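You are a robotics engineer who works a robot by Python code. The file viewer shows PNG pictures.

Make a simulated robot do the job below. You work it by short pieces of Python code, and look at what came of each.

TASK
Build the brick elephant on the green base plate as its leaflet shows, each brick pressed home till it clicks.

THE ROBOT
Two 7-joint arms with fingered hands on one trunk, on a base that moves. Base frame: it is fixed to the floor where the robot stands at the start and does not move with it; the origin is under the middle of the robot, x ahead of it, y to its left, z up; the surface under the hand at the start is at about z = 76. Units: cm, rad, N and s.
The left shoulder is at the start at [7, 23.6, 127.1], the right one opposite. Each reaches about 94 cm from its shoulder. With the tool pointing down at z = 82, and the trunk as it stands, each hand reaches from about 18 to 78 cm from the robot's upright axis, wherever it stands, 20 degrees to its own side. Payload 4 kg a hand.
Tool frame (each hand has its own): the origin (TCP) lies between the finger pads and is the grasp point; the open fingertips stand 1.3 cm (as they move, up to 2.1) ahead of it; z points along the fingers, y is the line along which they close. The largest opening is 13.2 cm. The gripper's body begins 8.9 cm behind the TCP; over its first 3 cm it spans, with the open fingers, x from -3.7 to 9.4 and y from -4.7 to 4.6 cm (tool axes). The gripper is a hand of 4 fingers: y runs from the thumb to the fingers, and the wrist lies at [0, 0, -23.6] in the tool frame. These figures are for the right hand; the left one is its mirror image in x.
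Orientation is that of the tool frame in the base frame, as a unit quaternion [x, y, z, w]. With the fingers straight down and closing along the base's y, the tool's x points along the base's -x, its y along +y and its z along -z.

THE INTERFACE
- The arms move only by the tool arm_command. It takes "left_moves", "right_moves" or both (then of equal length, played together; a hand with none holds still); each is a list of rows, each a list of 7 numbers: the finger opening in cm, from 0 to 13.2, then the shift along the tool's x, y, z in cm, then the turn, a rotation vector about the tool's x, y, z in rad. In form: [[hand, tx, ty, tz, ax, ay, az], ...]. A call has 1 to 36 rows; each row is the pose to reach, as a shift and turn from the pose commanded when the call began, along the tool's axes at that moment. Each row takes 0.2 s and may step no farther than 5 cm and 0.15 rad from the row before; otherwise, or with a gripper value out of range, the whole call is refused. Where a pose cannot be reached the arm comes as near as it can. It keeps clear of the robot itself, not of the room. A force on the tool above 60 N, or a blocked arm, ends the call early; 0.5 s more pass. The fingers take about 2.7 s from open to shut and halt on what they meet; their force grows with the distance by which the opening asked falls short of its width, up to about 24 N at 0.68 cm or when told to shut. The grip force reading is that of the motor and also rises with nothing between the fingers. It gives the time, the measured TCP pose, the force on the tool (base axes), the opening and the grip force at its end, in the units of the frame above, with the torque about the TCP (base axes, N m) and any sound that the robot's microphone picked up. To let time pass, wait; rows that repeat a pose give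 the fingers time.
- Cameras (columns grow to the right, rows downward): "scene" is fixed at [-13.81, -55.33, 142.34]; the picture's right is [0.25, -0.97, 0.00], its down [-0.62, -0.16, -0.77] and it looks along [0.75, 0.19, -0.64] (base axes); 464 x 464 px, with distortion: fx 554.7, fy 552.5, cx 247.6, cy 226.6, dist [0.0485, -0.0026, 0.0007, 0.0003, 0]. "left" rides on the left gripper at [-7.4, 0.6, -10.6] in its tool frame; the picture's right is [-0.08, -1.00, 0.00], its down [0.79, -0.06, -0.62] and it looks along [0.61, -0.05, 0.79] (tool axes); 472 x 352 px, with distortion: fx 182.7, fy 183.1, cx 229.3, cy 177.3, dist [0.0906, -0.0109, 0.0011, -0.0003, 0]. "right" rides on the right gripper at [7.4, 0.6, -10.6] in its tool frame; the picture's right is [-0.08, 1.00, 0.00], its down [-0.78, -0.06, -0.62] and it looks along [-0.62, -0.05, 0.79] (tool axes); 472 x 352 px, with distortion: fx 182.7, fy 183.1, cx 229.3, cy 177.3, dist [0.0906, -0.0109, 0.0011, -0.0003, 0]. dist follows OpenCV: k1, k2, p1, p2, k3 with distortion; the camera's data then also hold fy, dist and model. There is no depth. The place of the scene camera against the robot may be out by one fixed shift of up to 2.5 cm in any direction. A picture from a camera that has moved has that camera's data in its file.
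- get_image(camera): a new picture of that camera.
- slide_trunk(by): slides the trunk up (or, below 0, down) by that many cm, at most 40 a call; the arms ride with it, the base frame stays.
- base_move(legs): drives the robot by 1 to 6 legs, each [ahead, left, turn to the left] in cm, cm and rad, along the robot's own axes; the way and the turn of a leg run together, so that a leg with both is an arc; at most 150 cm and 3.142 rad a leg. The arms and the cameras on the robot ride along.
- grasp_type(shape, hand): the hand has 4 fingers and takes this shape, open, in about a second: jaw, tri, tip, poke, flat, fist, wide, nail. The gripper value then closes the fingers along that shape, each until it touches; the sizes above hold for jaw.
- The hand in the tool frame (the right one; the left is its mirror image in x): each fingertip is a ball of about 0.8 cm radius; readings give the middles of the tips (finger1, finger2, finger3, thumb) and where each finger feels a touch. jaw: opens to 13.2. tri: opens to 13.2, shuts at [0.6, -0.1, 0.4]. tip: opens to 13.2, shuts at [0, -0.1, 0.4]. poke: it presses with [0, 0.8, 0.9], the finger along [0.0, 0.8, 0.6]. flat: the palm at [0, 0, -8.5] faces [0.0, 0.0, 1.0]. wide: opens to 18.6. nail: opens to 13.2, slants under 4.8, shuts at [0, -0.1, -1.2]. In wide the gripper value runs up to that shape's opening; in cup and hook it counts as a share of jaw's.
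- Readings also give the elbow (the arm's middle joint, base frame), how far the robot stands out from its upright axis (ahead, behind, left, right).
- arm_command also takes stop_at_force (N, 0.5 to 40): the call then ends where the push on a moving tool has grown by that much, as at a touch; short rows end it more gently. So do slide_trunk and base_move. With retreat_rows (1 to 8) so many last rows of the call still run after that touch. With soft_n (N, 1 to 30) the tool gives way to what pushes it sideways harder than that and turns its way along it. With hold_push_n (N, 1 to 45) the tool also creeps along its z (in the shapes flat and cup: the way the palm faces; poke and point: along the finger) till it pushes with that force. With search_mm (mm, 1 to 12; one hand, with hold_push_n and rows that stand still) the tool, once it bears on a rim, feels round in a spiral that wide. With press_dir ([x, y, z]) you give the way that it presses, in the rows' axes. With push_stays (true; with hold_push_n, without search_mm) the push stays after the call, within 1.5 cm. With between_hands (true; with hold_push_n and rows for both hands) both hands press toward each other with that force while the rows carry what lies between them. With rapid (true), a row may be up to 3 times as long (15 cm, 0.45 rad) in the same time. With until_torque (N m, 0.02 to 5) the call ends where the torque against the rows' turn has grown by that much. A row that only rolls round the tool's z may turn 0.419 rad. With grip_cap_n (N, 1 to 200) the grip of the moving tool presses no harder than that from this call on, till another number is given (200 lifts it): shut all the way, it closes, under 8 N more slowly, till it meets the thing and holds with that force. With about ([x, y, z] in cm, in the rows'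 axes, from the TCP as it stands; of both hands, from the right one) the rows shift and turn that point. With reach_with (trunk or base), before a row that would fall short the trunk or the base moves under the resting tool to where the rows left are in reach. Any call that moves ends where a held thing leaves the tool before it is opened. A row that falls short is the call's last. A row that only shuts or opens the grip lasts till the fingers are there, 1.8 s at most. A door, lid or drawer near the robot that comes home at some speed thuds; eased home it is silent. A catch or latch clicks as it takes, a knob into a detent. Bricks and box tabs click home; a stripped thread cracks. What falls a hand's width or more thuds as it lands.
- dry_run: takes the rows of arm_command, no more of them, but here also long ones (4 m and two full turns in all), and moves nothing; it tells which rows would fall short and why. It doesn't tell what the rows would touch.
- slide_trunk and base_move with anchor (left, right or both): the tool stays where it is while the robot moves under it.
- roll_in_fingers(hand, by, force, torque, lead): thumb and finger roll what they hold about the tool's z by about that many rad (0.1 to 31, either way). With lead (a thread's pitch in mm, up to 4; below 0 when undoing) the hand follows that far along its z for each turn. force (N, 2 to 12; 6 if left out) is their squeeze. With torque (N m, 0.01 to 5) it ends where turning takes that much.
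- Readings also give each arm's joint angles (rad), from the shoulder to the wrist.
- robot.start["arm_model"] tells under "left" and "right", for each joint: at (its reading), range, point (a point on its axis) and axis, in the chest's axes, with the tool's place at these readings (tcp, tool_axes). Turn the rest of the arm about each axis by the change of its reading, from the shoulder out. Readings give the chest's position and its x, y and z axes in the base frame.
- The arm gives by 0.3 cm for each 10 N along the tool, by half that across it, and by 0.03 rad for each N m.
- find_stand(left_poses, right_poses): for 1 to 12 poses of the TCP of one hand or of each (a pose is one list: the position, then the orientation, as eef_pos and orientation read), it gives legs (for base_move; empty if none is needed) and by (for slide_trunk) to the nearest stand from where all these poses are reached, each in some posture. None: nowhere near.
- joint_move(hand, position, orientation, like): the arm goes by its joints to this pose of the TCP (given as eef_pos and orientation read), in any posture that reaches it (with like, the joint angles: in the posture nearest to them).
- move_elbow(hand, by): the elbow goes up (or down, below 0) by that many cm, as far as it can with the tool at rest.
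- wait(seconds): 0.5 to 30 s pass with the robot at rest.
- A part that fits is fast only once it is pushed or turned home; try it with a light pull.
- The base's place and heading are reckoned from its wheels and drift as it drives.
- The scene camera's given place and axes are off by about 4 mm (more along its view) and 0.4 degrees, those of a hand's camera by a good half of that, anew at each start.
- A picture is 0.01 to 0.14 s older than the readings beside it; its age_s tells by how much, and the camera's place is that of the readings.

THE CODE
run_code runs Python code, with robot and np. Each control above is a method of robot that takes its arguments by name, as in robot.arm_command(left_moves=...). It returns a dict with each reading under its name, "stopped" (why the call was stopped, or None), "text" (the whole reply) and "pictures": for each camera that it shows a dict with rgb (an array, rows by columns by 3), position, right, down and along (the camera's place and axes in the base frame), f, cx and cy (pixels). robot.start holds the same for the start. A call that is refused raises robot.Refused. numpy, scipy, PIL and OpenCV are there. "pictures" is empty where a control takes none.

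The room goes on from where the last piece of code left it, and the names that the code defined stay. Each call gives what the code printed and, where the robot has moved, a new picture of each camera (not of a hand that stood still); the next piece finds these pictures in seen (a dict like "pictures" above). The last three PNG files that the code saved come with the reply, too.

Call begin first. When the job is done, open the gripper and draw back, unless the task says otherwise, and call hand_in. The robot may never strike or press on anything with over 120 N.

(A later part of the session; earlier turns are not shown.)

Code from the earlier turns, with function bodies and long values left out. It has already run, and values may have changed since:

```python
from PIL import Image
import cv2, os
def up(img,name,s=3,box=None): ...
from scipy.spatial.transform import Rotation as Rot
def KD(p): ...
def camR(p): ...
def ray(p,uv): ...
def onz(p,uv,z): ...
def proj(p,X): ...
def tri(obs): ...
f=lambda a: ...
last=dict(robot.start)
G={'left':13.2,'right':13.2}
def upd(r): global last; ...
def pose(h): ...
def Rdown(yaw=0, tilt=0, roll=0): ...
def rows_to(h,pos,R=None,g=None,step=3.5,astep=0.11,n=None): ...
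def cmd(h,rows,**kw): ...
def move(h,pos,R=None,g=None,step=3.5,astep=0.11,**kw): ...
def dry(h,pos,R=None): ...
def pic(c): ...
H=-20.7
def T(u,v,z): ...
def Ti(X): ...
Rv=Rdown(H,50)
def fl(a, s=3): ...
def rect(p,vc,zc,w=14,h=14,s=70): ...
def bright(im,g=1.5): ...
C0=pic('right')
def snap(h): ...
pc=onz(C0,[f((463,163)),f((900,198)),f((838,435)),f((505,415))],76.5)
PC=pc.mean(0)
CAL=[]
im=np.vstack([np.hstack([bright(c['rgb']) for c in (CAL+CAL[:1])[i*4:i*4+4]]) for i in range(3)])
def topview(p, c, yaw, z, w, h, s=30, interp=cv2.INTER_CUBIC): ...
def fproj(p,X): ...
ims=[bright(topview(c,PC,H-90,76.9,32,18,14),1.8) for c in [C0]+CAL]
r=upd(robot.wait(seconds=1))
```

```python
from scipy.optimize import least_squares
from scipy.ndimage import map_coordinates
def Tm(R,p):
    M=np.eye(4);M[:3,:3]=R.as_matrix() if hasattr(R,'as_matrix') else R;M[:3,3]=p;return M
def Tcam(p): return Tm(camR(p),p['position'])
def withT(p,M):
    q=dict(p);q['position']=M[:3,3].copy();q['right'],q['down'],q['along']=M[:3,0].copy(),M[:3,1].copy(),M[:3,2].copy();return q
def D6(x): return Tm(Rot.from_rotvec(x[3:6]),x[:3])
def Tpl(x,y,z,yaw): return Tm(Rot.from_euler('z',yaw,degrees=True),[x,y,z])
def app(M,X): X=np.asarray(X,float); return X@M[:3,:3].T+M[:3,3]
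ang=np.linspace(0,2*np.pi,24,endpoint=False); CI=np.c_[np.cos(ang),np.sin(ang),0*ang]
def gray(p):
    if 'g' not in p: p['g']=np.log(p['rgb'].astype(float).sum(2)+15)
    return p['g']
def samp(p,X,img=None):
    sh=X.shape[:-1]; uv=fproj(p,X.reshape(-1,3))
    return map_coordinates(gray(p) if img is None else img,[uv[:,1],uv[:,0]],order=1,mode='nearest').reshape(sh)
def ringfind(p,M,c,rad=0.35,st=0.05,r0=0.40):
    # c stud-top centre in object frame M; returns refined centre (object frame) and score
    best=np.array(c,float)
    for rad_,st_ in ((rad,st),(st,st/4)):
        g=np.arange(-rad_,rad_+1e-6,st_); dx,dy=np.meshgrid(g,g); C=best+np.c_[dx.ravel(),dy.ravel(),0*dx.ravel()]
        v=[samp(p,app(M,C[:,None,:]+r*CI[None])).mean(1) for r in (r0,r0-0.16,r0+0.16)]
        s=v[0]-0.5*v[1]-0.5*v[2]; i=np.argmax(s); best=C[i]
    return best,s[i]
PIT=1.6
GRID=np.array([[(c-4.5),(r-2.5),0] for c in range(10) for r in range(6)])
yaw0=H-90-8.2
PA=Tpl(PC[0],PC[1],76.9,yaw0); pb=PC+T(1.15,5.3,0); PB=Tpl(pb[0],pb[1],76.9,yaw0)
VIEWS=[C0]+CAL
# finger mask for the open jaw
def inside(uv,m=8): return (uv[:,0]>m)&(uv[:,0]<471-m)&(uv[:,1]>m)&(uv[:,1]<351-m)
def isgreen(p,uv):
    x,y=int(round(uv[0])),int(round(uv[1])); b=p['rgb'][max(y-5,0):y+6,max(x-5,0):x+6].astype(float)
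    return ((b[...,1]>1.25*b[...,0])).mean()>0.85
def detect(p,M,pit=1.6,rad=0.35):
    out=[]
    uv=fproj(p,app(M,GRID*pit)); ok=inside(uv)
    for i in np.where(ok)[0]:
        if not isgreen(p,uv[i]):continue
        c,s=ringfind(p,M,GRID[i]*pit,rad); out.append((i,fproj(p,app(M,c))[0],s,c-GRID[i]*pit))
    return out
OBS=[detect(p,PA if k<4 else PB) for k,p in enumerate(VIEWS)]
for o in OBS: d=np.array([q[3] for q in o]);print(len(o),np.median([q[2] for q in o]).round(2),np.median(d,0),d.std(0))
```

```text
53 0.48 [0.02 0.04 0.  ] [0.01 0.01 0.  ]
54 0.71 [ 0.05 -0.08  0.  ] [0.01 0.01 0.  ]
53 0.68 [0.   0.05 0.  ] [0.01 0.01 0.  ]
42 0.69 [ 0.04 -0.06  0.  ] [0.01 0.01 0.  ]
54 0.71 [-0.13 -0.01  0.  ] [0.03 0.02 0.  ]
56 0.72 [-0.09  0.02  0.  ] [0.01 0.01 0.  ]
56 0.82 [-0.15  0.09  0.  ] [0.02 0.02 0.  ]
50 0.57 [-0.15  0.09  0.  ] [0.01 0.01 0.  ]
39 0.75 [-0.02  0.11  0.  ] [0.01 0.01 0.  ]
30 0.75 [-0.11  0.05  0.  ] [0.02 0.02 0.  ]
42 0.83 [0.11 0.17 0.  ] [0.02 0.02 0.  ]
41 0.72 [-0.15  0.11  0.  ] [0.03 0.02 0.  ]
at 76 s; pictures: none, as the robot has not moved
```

```python
def res(x,per=False):
    D=D6(x[:6]);out=[]
    for k,(p,o) in enumerate(zip(VIEWS,OBS)):
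        M=Tpl(x[6],x[7],x[12],x[8]) if k<4 else Tpl(x[9],x[10],x[12],x[11])
        q=withT(p,Tcam(p)@D)
        idx=[a[0] for a in o]; uv=np.array([a[1] for a in o])
        out.append((fproj(q,app(M,GRID[idx]*x[13]))-uv))
    return out if per else np.concatenate([o.ravel() for o in out])
x0=np.r_[np.zeros(6),PC[:2],yaw0,pb[:2],yaw0,76.9,1.6]
s=least_squares(res,x0,loss='soft_l1',f_scale=0.5); print(np.array2string(s.x,precision=4),np.sqrt(np.mean(s.fun**2)))
for o in res(s.x,True): print(o.mean(0),o.std(0))
# per-view free pose
for k,(p,o) in enumerate(zip(VIEWS,OBS)):
    idx=[a[0] for a in o]; uv=np.array([a[1] for a in o]); q=withT(p,Tcam(p)@D6(s.x[:6]))
    M=Tpl(s.x[6],s.x[7],s.x[12],s.x[8]) if k<4 else Tpl(s.x[9],s.x[10],s.x[12],s.x[11])
    t=least_squares(lambda y:(fproj(q,app(M@D6(y),GRID[idx]*1.6))-uv).ravel(),np.zeros(6),loss='soft_l1',f_scale=0.3)
    print(k,t.x[:3],np.degrees(t.x[3:]),np.sqrt(np.mean(t.fun**2)).round(3))
for p in CAL: 
    M=np.linalg.inv(Tm(p['R'],p['tcp']))@Tcam(p); print(M[:3,3],Rot.from_matrix(M[:3,:3]).as_rotvec(degrees=True))
```

```text
[  -0.0873    1.8539   -2.428    -0.0016   -0.0013    0.0124   45.1139  -53.5958 -119.5678   48.2689  -49.0223 -119.5719   80.0539    1.5954] 0.6437931438404243
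[-0.02 -0.26] [0.13 0.1 ]
[-0.25  0.97] [0.18 0.2 ]
[ 0.26 -0.53] [0.1  0.18]
[-0.2  0.6] [0.16 0.24]
[-0.22  0.13] [0.18 0.21]
[-0.28 -0.01] [0.21 0.12]
[0.65 0.81] [0.27 0.29]
[-0.52 -0.47] [0.1  0.24]
[ 0.54 -0.52] [0.28 0.26]
[0.57 0.75] [0.28 0.31]
[-0.06 -2.02] [0.13 0.57]
[-0.28 -0.04] [0.3  0.28]
0 [ 0.    0.06 -0.09] [-0.07  0.47  0.07] 0.077
1 [-0.01 -0.06 -0.07] [-0.11  0.46  0.08] 0.087
2 [-0.02  0.05 -0.04] [-0.09  0.01  0.04] 0.096
3 [ 0.04 -0.02 -0.02] [-0.12 -0.26 -0.03] 0.1
4 [ 0.03 -0.02  0.03] [-0.29 -0.02  0.13] 0.079
5 [-0.02 -0.03 -0.09] [-0.08 -0.31  0.16] 0.085
6 [-0.07  0.04 -0.05] [ 0.06 -0.47  0.23] 0.122
7 [-0.07 -0.06 -0.08] [-0.16 -0.23  0.19] 0.085
8 [ 0.05  0.02 -0.09] [-0.21  0.15  0.13] 0.097
9 [-0.06 -0.06  0.06] [0.07 0.56 0.18] 0.11
10 [0.13 0.01 0.03] [0.32 0.29 0.16] 0.126
11 [-0.07  0.06 -0.14] [-0.18  0.33  0.29] 0.084
[  7.39   0.5  -10.56] [-28.93 -31.14  90.55]
[  7.36   0.48 -10.56] [-29.   -31.43  90.61]
[  7.54   0.59 -10.53] [-29.03 -31.4   90.84]
[  7.43   0.56 -10.57] [-28.94 -31.19  90.74]
[  7.43   0.51 -10.55] [-28.93 -31.25  90.76]
[  7.63   0.55 -10.53] [-28.98 -31.23  90.62]
[  7.41   0.5  -10.44] [-29.16 -31.2   90.49]
[  7.25   0.64 -10.58] [-28.96 -31.29  90.42]
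[  7.5    0.58 -10.51] [-29.05 -31.34  90.46]
[  7.34   0.82 -10.5 ] [-29.06 -31.38  90.55]
[  7.32   0.58 -10.45] [-28.78 -31.2   90.61]
at 76 s; pictures: none, as the robot has not moved
```

```python
Ms=[np.linalg.inv(Tm(p['R'],p['tcp']))@Tcam(p) for p in CAL]
TC=Tm(Rot.from_matrix([M[:3,:3] for M in Ms]).mean(),[7.4,0.58,-10.56]); print(TC)
def res2(x):
    D=D6(x[:6]);out=[x[:3]/0.2,x[3:6]/0.005]
    for k,(p,o) in enumerate(zip(VIEWS,OBS)):
        M=Tpl(x[6],x[7],x[12],x[8]) if k<4 else Tpl(x[9],x[10],x[12],x[11])
        e=x[14+6*k:20+6*k]
        q=withT(p,Tcam(p)@np.linalg.inv(TC)@D6(e)@TC@D)
        idx=[a[0] for a in o]; uv=np.array([a[1] for a in o])
        out+= [((fproj(q,app(M,GRID[idx]*x[13]))-uv)/0.2).ravel(),e[:3]/0.05,e[3:]/0.003]
    return np.concatenate(out)
s2=least_squares(res2,np.r_[x0,np.zeros(72)]); print(np.array2string(s2.x[:14],precision=4))
E=s2.x[14:].reshape(-1,6); print(np.c_[E[:,:3],np.degrees(E[:,3:])])
```

```text
[[ -0.08  -0.78  -0.62   7.4 ]
 [  1.    -0.06  -0.05   0.58]
 [ -0.    -0.62   0.79 -10.56]
 [  0.     0.     0.     1.  ]]
[  -0.0348   -0.0544   -0.0542   -0.0037   -0.0011    0.0043   45.0959  -53.6001 -119.1651   48.2292  -49.0124 -119.0254   77.0525    1.5925]
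[[ 0.03  0.   -0.01  0.09  0.09  0.01]
 [-0.07  0.   -0.01  0.12 -0.03  0.04]
 [ 0.06  0.02  0.01 -0.14  0.04  0.02]
 [-0.02 -0.01  0.03 -0.05 -0.09 -0.06]
 [-0.09 -0.06  0.07  0.02  0.13 -0.04]
 [ 0.01 -0.01 -0.01  0.02 -0.01 -0.02]
 [-0.07  0.06  0.03  0.12  0.04  0.04]
 [ 0.06  0.   -0.01 -0.03  0.02  0.02]
 [ 0.02  0.03 -0.06 -0.19  0.01 -0.04]
 [-0.06  0.04  0.04 -0.07 -0.19  0.02]
 [ 0.11 -0.02  0.05  0.05 -0.07 -0.01]
 [ 0.03 -0.05 -0.12  0.02 -0.03  0.1 ]]
at 76 s; pictures: none, as the robot has not moved
```

```python
s3=least_squares(lambda x:np.r_[res2(x),(x[13]-1.6)/1e-4],s2.x); print(np.array2string(s3.x[:14],precision=4))
DC={'right':D6(s3.x[:6]),'left':np.eye(4)}
PLATE=Tpl(s3.x[9],s3.x[10],s3.x[12],s3.x[11])   # stud-top plane, x = toward the trunk (columns), y = rows
TCS={'right':TC}
Mx=np.diag([-1,1,1,1.]); TL=Mx@TC@np.diag([-1,1,1,1.]); TCS['left']=TL
LOG=[]
def upd(r):
    for k,v in r.items(): last[k]=v
    LOG.append(r.get('text',''))
    for l in r.get('text','').split('\n'):
        if any(w in l.lower() for w in ('sound','click','thud','heard','crack','microphone','touch')): print('   >>',l)
    return r
def snap(h,w=0.5):
    if w: upd(robot.wait(seconds=w))
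    p=dict(robot.get_image(camera=h)['pictures'][h])
    if h=='scene': return p
    Mn=Tcam(p); p=withT(p,Mn@DC[h]); p['tool']=Mn@np.linalg.inv(TCS[h])
    p['tcp'],p['R']=pose(h); p['hand']=h; p['tips']=np.array(last[h+'_fingertips']); return p
r=move('right',T(61,-34,92),Rdown(H))
SUR=[]
for u,v,z,yaw in [(78,-38,90,0),(72,-20,92,0),(60,-12,90,0),(60,0,92,0)]:
    print(dry('right',T(u,v,z),Rdown(H+yaw)).split('\n')[0])
    r=move('right',T(u,v,z),Rdown(H+yaw)); SUR.append(snap('right')); print(r['right_joint angles'])
im=np.vstack([np.hstack([bright(c['rgb']) for c in SUR[i*2:i*2+2]]) for i in range(2)]); up(im,'a.png',1.6)
```

```text
[  -0.0344   -0.0749   -0.0689   -0.0037   -0.0011    0.0043   45.0965  -53.6032 -119.1651   48.2442  -48.9934 -119.0264   76.9686    1.6   ]
every row is in reach
[-1.038, 2.475, 0.428, 1.611, -0.763, 0.384, 0.859]
every row is in reach
[-1.154, 2.559, 0.869, 1.923, -1.023, 0.171, 1.264]
right hand would fall short: row 3, 4, 5, 6, 7, 8, 9, 10, 11, 12 (row 3: joint 1, 2 at its end (1 is at the shoulder); short by 1.3 cm and 0.0 rad; another posture of the arm reaches the last pose; with reach_with the robot looks for a place from which the rows are in reach)
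move err right [ 6.62 -9.52  1.56] 0.011
[-1.155, 2.559, 0.88, 2.011, -1.014, 0.122, 1.342]
right hand would fall short: row 1, 2, 3, 4, 5, 6, 7, 8, 9, 10, 11, 12 (row 1: joint 1, 2 at its end (1 is at the shoulder); short by 1.4 cm and 0.0 rad; another posture of the arm reaches the last pose; with reach_with the robot looks for a place from which the rows are in reach)
move err right [  2.22 -20.32  -0.31] 0.011
[-1.154, 2.562, 0.883, 2.021, -1.016, 0.122, 1.354]
at 86 s; pictures: scene, right, a.png
```

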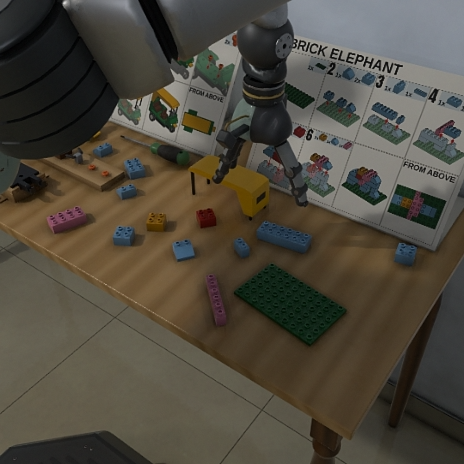

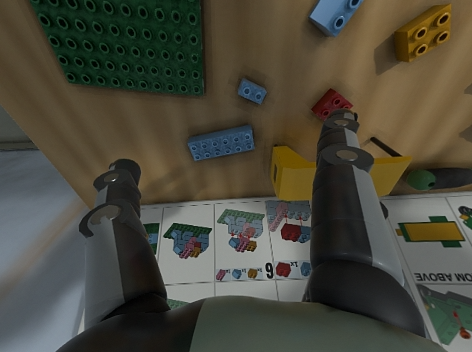

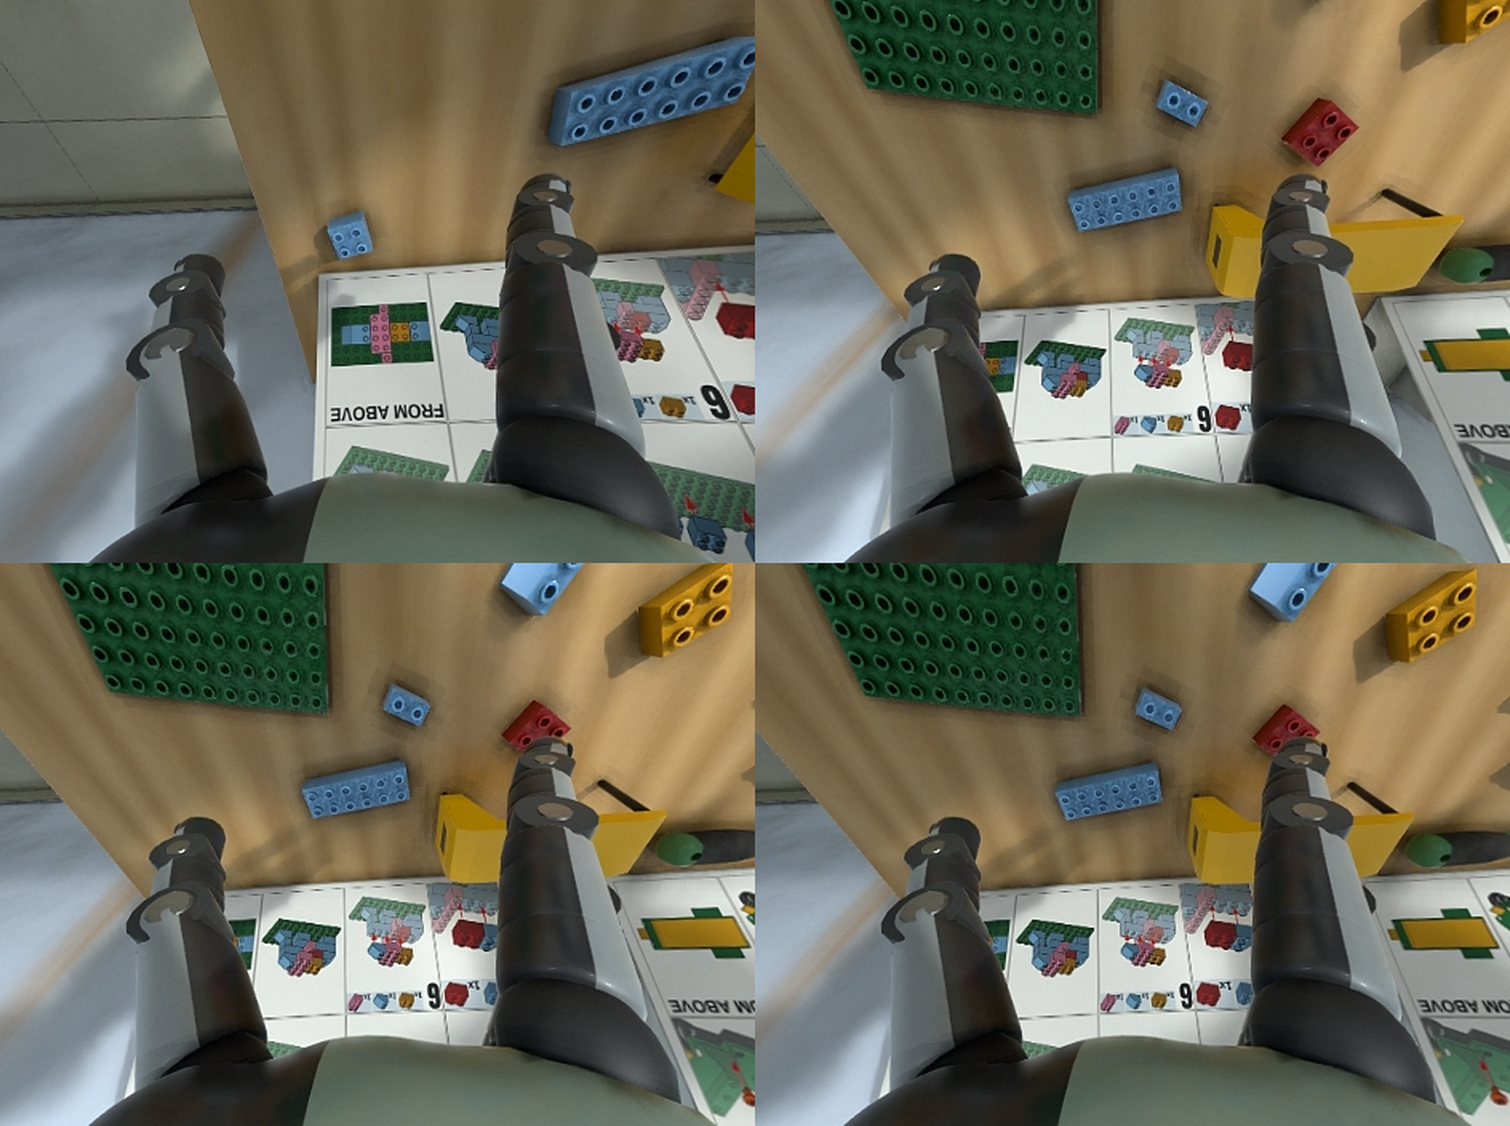

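```python
AM=robot.start['arm_model']
def fk(h,q,full=False):
    m=AM[h];M=np.eye(4);pts=[]
    for i in range(7):
        a=np.array(m['axis'][i]);a=a/np.linalg.norm(a);p=np.array(m['point'][i]);pts.append(app(M,p))
        R=Rot.from_rotvec(a*(q[i]-m['at'][i])).as_matrix(); M=M@Tm(R,p-R@p)
    M=M@Tm(np.array(m['tool_axes']).T,m['tcp'])
    return (M,pts) if full else M
def chest(dz=0,dxy=(0,0,0)): 
    return Tm(np.array(last['chest axes']).T,np.array(last['chest position'])+[0,0,dz]+np.array(dxy))
print((chest()@fk('right',last['right_joint angles']))[:3,3],pose('right')[0])
def ik(h,pos,R,q0,dz=0,dxy=(0,0,0),w=0.3):
    rg=np.array(AM[h]['range']);Tg=np.linalg.inv(chest(dz,dxy))@Tm(R,pos);mid=rg.mean(1);half=(rg[:,1]-rg[:,0])/2
    def r(q):
        M=fk(h,q);return np.r_[M[:3,3]-Tg[:3,3],30*Rot.from_matrix(M[:3,:3].T@Tg[:3,:3]).as_rotvec(),w*((q-mid)/half)[:6]**4]
    s=least_squares(r,np.clip(q0,rg[:,0]+1e-3,rg[:,1]-1e-3),bounds=(rg[:,0],rg[:,1]),max_nfev=60)
    return s.x,np.linalg.norm(s.fun[:6]),np.minimum(s.x-rg[:,0],rg[:,1]-s.x)[:6].min()
qB=np.array([2.03,0.4,-1.83,1.73,-1.2,0.42,1.6]);qA=np.array([-0.5,2.3,0.2,2.1,-0.7,0,1])
for dz in (10,0,-10):
  for fam,q0 in (('A',qA),('B',qB)):
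    print(dz,fam)
    for u,v,z in [(62,-29,80),(62,-29,92),(83,-40,78),(75,-20,78),(56,-13,78),(57,3,78),(55,17,78),(68,14,78),(77,30,78)]:
        q,e,m=ik('right',T(u,v,z),Rdown(H),q0,dz); print('  ',(u,v,z),q,round(e,2),round(m,2))
```

```text
[ 58.07 -41.34  91.91] [ 58.35 -41.54  91.69]
10 A
   (62, -29, 80) [-1.15  2.57  0.1   2.07 -0.25 -0.12  1.1 ] 8.62 0.0
   (62, -29, 92) [-1.15  2.42  0.44  2.12 -0.69 -0.11  1.16] 0.01 0.0
   (83, -40, 78) [-1.15  2.57  0.08  1.63 -0.21  0.19  1.  ] 14.76 0.0
   (75, -20, 78) [-1.15  2.57  0.32  1.93 -0.34  0.    1.14] 16.09 0.0
   (56, -13, 78) [-1.15  2.57  0.29  2.28 -0.33 -0.23  1.25] 16.44 0.0
   (57, 3, 78) [-1.15  2.57  0.51  2.32 -0.39 -0.18  1.38] 25.31 0.0
   (55, 17, 78) [-1.15  2.57  0.65  2.37 -0.39 -0.16  1.47] 34.47 0.0
   (68, 14, 78) [-1.15  2.57  0.65  2.21 -0.4  -0.09  1.4 ] 33.04 0.0
   (77, 30, 78) [-1.15  2.57  0.78  2.14 -0.38 -0.04  1.42] 45.59 0.0
10 B
   (62, -29, 80) [ 1.04  0.95 -1.73  1.8  -1.04 -0.42  0.75] 0.0 0.43
   (62, -29, 92) [ 1.52  1.03 -1.99  2.08 -1.17 -0.24  1.01] 0.0 0.3
   (83, -40, 78) [ 1.15  0.48 -1.79  0.53 -1.03  0.15  0.13] 0.0 0.43
   (75, -20, 78) [ 1.16  0.51 -1.79  1.27 -1.05 -0.22  0.74] 0.0 0.41
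   (56, -13, 78) [ 1.06  0.56 -1.9   1.86 -1.09 -0.58  1.22] 0.0 0.38
   (57, 3, 78) [ 1.13  0.06 -1.97  1.56 -1.13 -0.43  1.48] 0.0 0.34
   (55, 17, 78) [ 0.94 -0.3  -1.78  1.09 -1.27 -0.53  1.37] 0.01 0.11
   (68, 14, 78) [ 0.89 -0.29 -1.35  0.67 -1.22 -0.7   0.75] 0.01 0.11
   (77, 30, 78) [ 0.68 -0.4  -0.88  0.64 -0.6  -1.06 -0.06] 10.42 0.0
0 A
   (62, -29, 80) [-1.15  2.56  0.3   2.09 -0.5  -0.1   1.2 ] 0.03 0.0
   (62, -29, 92) [-0.88  2.31  0.51  2.26 -0.91  0.05  1.2 ] 0.0 0.25
   (83, -40, 78) [-1.15  2.57  0.19  1.53 -0.35  0.32  0.96] 6.84 0.0
   (75, -20, 78) [-1.15  2.57  0.48  1.9  -0.54  0.06  1.18] 8.55 0.0
   (56, -13, 78) [-1.15  2.57  0.48  2.33 -0.54 -0.22  1.4 ] 9.05 0.0
   (57, 3, 78) [-1.15  2.57  0.69  2.35 -0.55 -0.14  1.51] 18.98 0.0
   (55, 17, 78) [-1.15  2.57  0.82  2.39 -0.52 -0.11  1.6 ] 28.79 0.0
   (68, 14, 78) [-1.15  2.57  0.81  2.21 -0.53 -0.04  1.48] 27.25 0.0
   (77, 30, 78) [-1.15  2.57  0.9   2.13 -0.46 -0.    1.48] 40.45 0.0
0 B
   (62, -29, 80) [ 1.44  1.02 -1.95  2.04 -1.15 -0.28  0.97] 0.0 0.32
   (62, -29, 92) [ 1.93  1.04 -2.15  2.24 -1.25 -0.02  1.14] 0.0 0.22
   (83, -40, 78) [ 1.4   0.69 -1.91  0.98 -1.12  0.13  0.35] 0.0 0.35
   (75, -20, 78) [ 1.45  0.58 -1.97  1.54 -1.11 -0.08  0.97] 0.0 0.36
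   (56, -13, 78) [ 1.43  0.53 -2.07  2.13 -1.13 -0.4   1.54] 0.0 0.34
   (57, 3, 78) [ 1.47  0.02 -2.06  1.84 -1.12 -0.22  1.78] 0.0 0.35
   (55, 17, 78) [ 1.35 -0.34 -1.94  1.43 -1.24 -0.17  1.77] 0.01 0.06
   (68, 14, 78) [ 1.38 -0.27 -1.94  1.12 -1.2  -0.02  1.41] 0.01 0.13
   (77, 30, 78) [ 0.89 -0.4  -0.95  0.68 -1.06 -0.99  0.44] 9.5 0.0
-10 A
   (62, -29, 80) [-0.94  2.33  0.5   2.24 -0.87  0.01  1.19] 0.01 0.22
   (62, -29, 92) [-0.59  2.27  0.57  2.32 -1.06  0.31  1.22] 0.0 0.2
   (83, -40, 78) [-1.15  2.57  0.38  1.37 -0.66  0.5   0.83] 0.75 0.0
   (75, -20, 78) [-1.15  2.57  0.73  1.86 -0.85  0.17  1.2 ] 2.77 0.0
   (56, -13, 78) [-1.15  2.57  0.81  2.4  -0.88 -0.12  1.64] 3.49 0.0
   (57, 3, 78) [-1.15  2.57  0.95  2.38 -0.78 -0.04  1.68] 14.13 0.0
   (55, 17, 78) [-1.15  2.57  1.03  2.4  -0.67 -0.02  1.74] 24.35 0.0
   (68, 14, 78) [-1.15  2.57  1.    2.2  -0.68  0.04  1.57] 22.73 0.0
   (77, 30, 78) [-1.15  2.57  1.04  2.12 -0.56  0.05  1.54] 36.35 0.0
-10 B
   (62, -29, 80) [ 1.85  1.04 -2.12  2.21 -1.24 -0.07  1.12] 0.0 0.23
   (62, -29, 92) [ 2.32  1.01 -2.25  2.3  -1.31  0.26  1.19] 0.01 0.16
   (83, -40, 78) [ 1.69  0.75 -2.08  1.19 -1.19  0.24  0.46] 0.0 0.27
   (75, -20, 78) [ 1.75  0.6  -2.08  1.72 -1.14  0.08  1.1 ] 0.0 0.32
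   (56, -13, 78) [ 1.77  0.51 -2.1   2.34 -1.13 -0.17  1.74] 0.0 0.17
   (57, 3, 78) [ 1.78  0.01 -2.02  2.03 -1.08 -0.    1.96] 0.0 0.39
   (55, 17, 78) [ 1.69 -0.35 -1.91  1.63 -1.19  0.09  1.97] 0.01 0.06
   (68, 14, 78) [ 1.69 -0.25 -1.98  1.35 -1.16  0.21  1.61] 0.01 0.15
   (77, 30, 78) [ 1.41 -0.4  -1.6   0.8  -1.28 -0.13  1.17] 8.88 0.0
at 86 s; pictures: none, as the robot has not moved
```

```python
def reach_ok(h,pos,R):
    t=dry(h,pos,R); return t.startswith('every row'),t.split('\n')[0]
def move(h,pos,R=None,g=None,step=3.5,astep=0.11,check=True,**kw):
    pos=np.array(pos,float)
    if R is None:R=pose(h)[1]
    if check:
        ok,t=reach_ok(h,pos,R)
        if not ok: raise RuntimeError(t)
    while True:
        rows=rows_to(h,pos,R,g,step,astep)
        r=cmd(h,rows[:36],**kw)
        if len(rows)<=36 or r['stopped']:break
    if r['stopped'] and 'stop_at_force' not in kw: raise RuntimeError(r['stopped'])
    p,Rm=pose(h); e=np.linalg.norm(p-pos); a=(Rm.inv()*R).magnitude()
    if e>0.5 or a>0.03: print('move err',h,p-pos,round(a,3))
    return r
r=move('right',T(56,-42,104),Rdown(H))
qa=np.array(r['right_joint angles']); qb,e,m=ik('right',T(56,-42,104),Rdown(H),qB); print(qa,qb,e,m)
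for t in np.linspace(0,1,7):
    M,pts=fk('right',qa+(qb-qa)*t,True); print(Ti(app(chest(),M[:3,3])),Ti(app(chest(),pts[3])),M[:3,2])
```

```text
[ 0.1   1.89  0.    2.32 -1.42  0.31  0.75] [ 2.64  1.25 -2.57  2.27 -1.47  0.25  0.87] 4.469240316058563 2.220446049250313e-16
[ 55.74 -41.9  104.17] [ 31.09 -56.23 138.34] [ 0.    0.01 -1.  ]
[ 54.8  -41.16 102.05] [ 28.49 -57.48 133.87] [ 0.02  0.13 -0.99]
[ 55.3  -37.98 100.07] [ 29.17 -58.05 129.64] [ 0.02  0.24 -0.97]
[ 56.47 -34.46  99.09] [ 32.17 -58.01 127.46] [-0.01  0.29 -0.96]
[ 57.63 -32.72  99.16] [ 35.76 -57.49 128.27] [-0.03  0.25 -0.97]
[ 58.55 -34.18 100.21] [ 37.99 -56.67 131.83] [-0.04  0.14 -0.99]
[ 58.82 -39.06 102.57] [ 37.38 -55.7  136.93] [-0.03 -0.03 -1.  ]
at 88 s; pictures: scene, right
```

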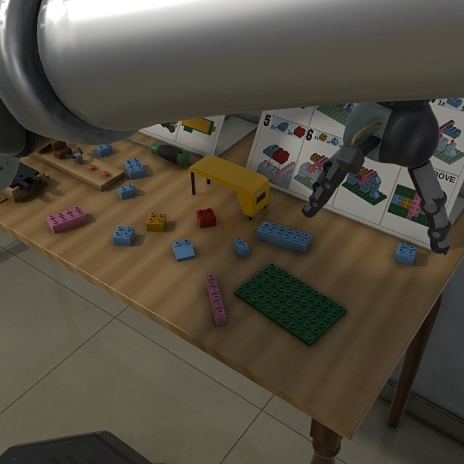

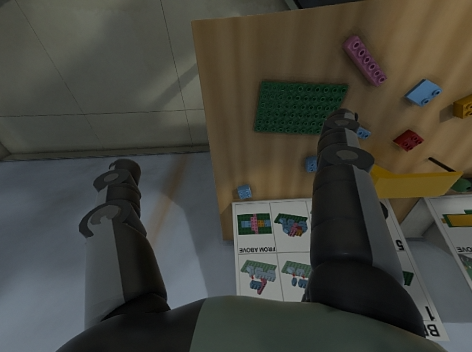

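```python
tg=T(60,-28,99); qb,e,m=ik('right',tg,Rdown(H),qB); print(qb,e,m)
for t in np.linspace(0,1,7):
    M,pts=fk('right',qa+(qb-qa)*t,True); print(Ti(app(chest(),M[:3,3])),M[:3,2])
r=upd(robot.joint_move(hand='right',position=[float(x) for x in tg],orientation=[float(x) for x in Rdown(H).as_quat()],like=[float(x) for x in qb]))
print(r['stopped'],r['right_joint angles'],Ti(pose('right')[0]),r['right_elbow'])
```

```text
[ 2.21  1.03 -2.22  2.37 -1.29  0.16  1.25] 0.006379056396498672 0.14716421286591874
[ 55.74 -41.9  104.17] [ 0.    0.01 -1.  ]
[ 55.42 -39.09 101.16] [ 0.03  0.16 -0.99]
[ 56.34 -33.81  98.9 ] [ 0.03  0.29 -0.96]
[ 57.43 -28.15  97.9 ] [-0.    0.35 -0.94]
[ 58.13 -24.31  97.67] [-0.04  0.32 -0.95]
[ 58.79 -24.01  97.83] [-0.04  0.2  -0.98]
[ 60. -28.  99.] [ 0. -0. -1.]
None [2.248, 1.016, -2.258, 2.381, -1.265, 0.168, 1.267] [ 60.04 -28.08  98.92] [24.69, -64.74, 138.1]
at 94 s; pictures: scene, right
```

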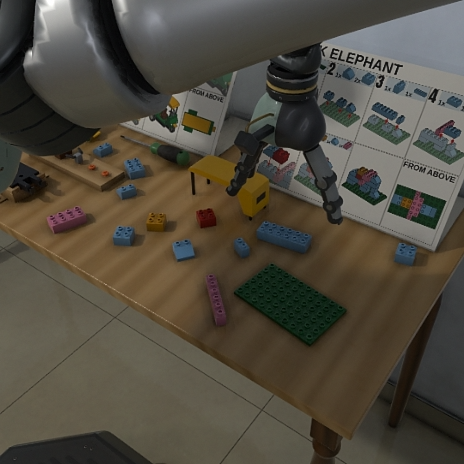

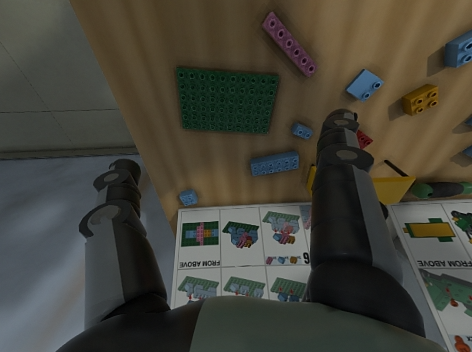

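```python
r=move('left',T(52,42,104),Rdown(H))
SUR=SUR[:2]
for u,v,z,yaw in [(56,-12,88,0),(58,0,88,0),(57,11,89,0),(66,13,90,20)]:
    r=move('right',T(u,v,z),Rdown(H+yaw)); SUR.append(snap('right')); print(r['right_joint angles'])
im=np.vstack([np.hstack([bright(c['rgb']) for c in SUR[2+i*2:2+i*2+2]]) for i in range(2)]); up(im,'a.png',1.6)
```

```text
Traceback (most recent call last):
  File "code20", line 2, in <module>
    r=move('left',T(52,42,104),Rdown(H))
  File "code18", line 9, in move
    if not ok: raise RuntimeError(t)
               ^^^^^^^^^^^^^^^^^^^^^
RuntimeError: left hand would fall short: row 6, 7, 8, 9, 10, 11, 12 (row 6: joint 3, 4, 5 at its end (1 is at the shoulder); short by 0.7 cm and 0.0 rad; another posture of the arm reaches the last pose; with reach_with the robot looks for a place from which the rows are in reach)
at 94 s; pictures: scene
```

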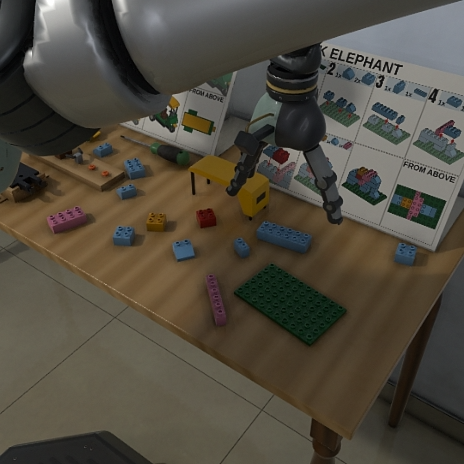

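```python
for tg in [(62,45,98),(64,42,98),(66,40,100)]:
    ok,t=reach_ok('left',T(*tg),Rdown(H)); print(tg,t)
    if ok: break
r=move('left',T(*tg),Rdown(H))
SUR=SUR[:2]
for u,v,z,yaw in [(56,-12,88,0),(58,0,88,0),(57,11,89,0),(66,13,90,20)]:
    r=move('right',T(u,v,z),Rdown(H+yaw)); SUR.append(snap('right')); print(r['right_joint angles'])
im=np.vstack([np.hstack([bright(c['rgb']) for c in SUR[2+i*2:2+i*2+2]]) for i in range(2)]); up(im,'a.png',1.6)
```

```text
(62, 45, 98) every row is in reach
[1.798, 0.456, -2.121, 2.337, -1.103, -0.15, 1.787]
[1.737, 0.122, -1.998, 2.075, -1.136, -0.051, 1.908]
[1.721, -0.168, -1.909, 1.817, -1.183, 0.056, 1.969]
[1.791, -0.222, -2.0, 1.503, -1.108, 0.243, 1.382]
at 104 s; pictures: scene, right, left, a.png
```

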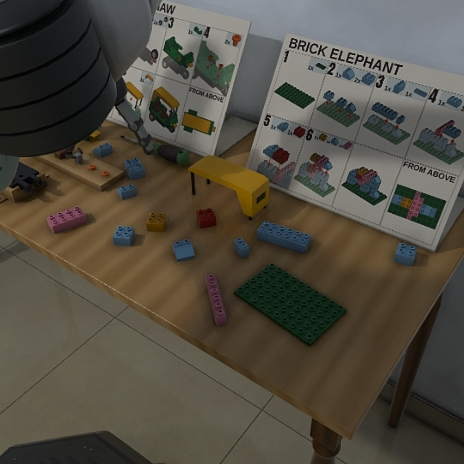

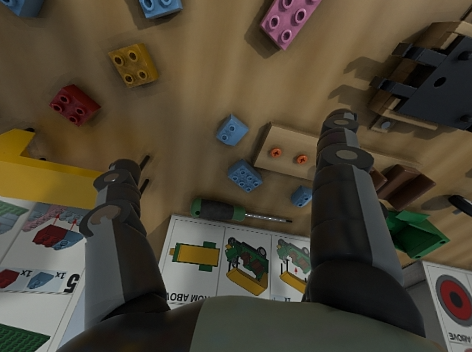

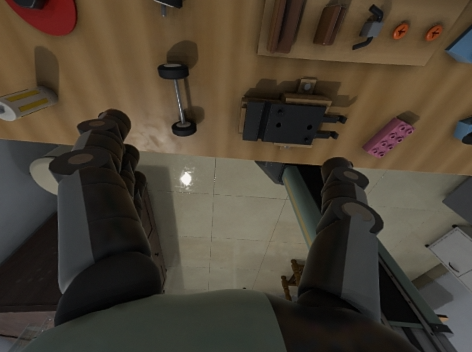

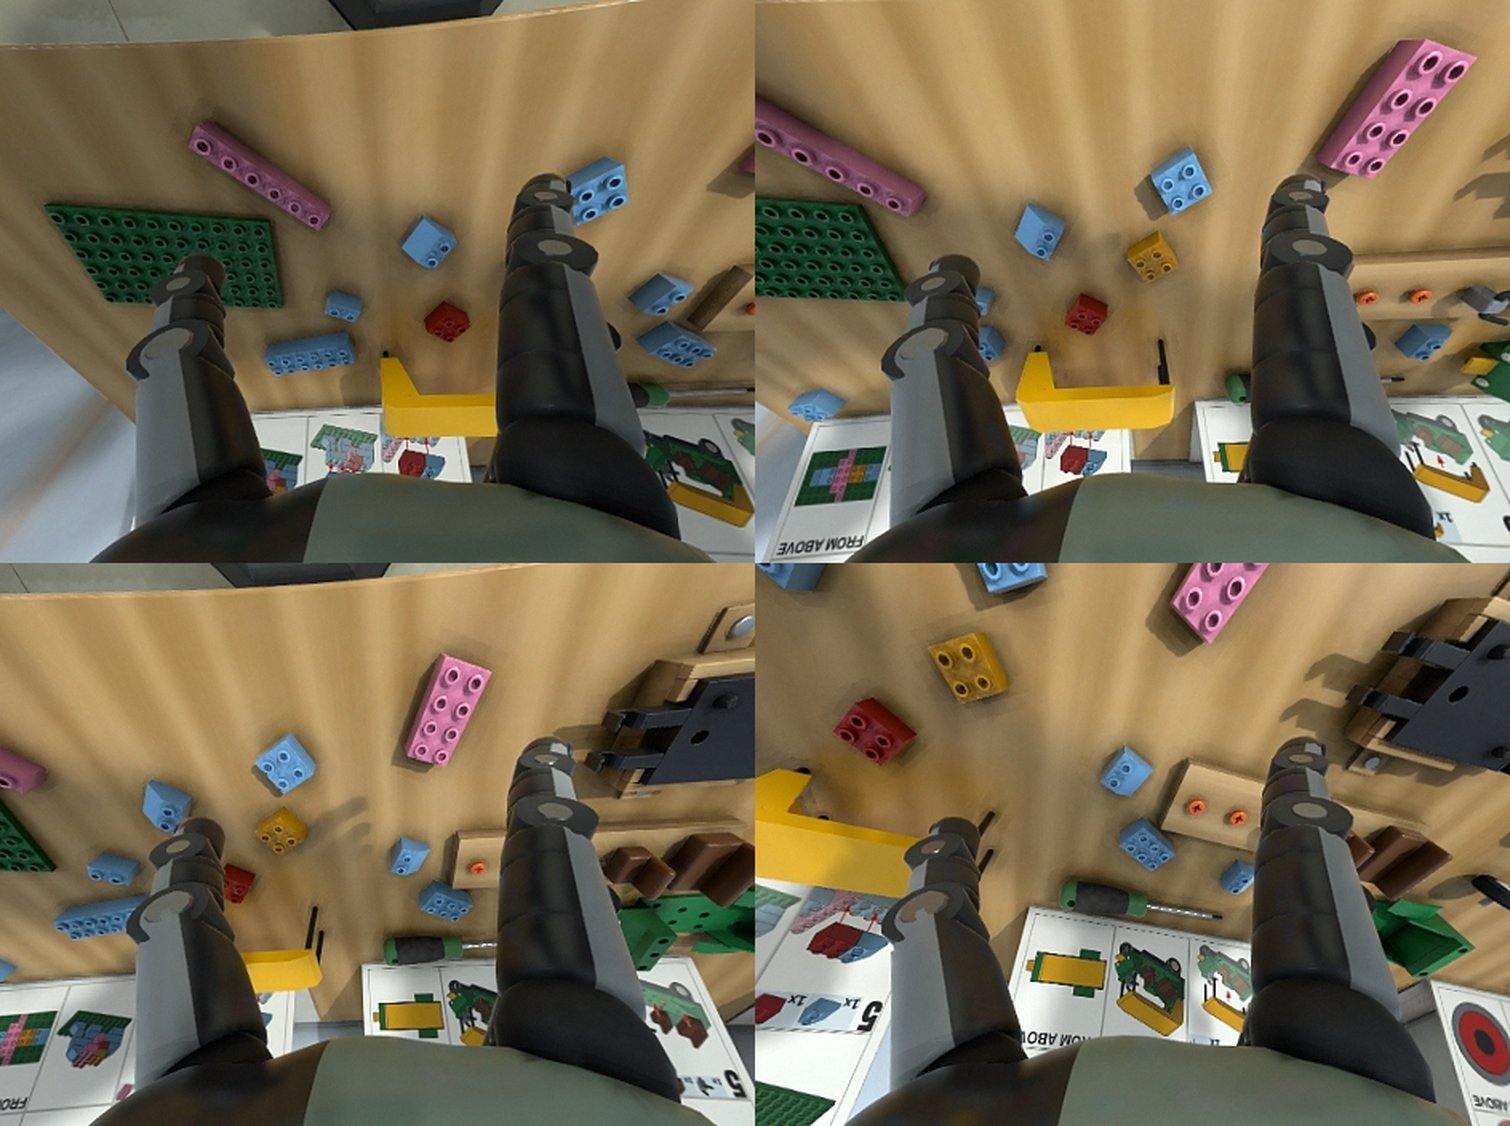

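```python
from PIL import ImageDraw
def tv(p,u,v,z,w,h,s=20,grid=5):
    im=Image.fromarray(bright(topview(p,T(u,v,z),H-90,z,w,h,s),1.5)); d=ImageDraw.Draw(im)
    for vv in range(int(np.ceil((v-w/2)/grid))*grid,int(v+w/2)+1,grid):
        x=(v+w/2-vv)*s; d.line([x,0,x,h*s],fill=(255,255,255),width=1); d.text((x+2,2),str(vv),fill=(255,255,0))
    for uu in range(int(np.ceil((u-h/2)/grid))*grid,int(u+h/2)+1,grid):
        y=(u+h/2-uu)*s; d.line([0,y,w*s,y],fill=(255,255,255),width=1); d.text((2,y+2),str(uu),fill=(255,255,0))
    return np.array(im)
Image.fromarray(np.hstack([tv(SUR[3],64,2,77.9,44,36,18),tv(SUR[5],72,18,77.9,36,36,18)])).save('a.png')
Image.fromarray(np.hstack([tv(SUR[2],64,-14,77.9,30,36,18),tv(SUR[1],72,-17,77.9,30,36,18),tv(SUR[0],80,-36,77.9,20,36,18)])).save('b.png')
```

```text
at 104 s; pictures: a.png, b.png
```

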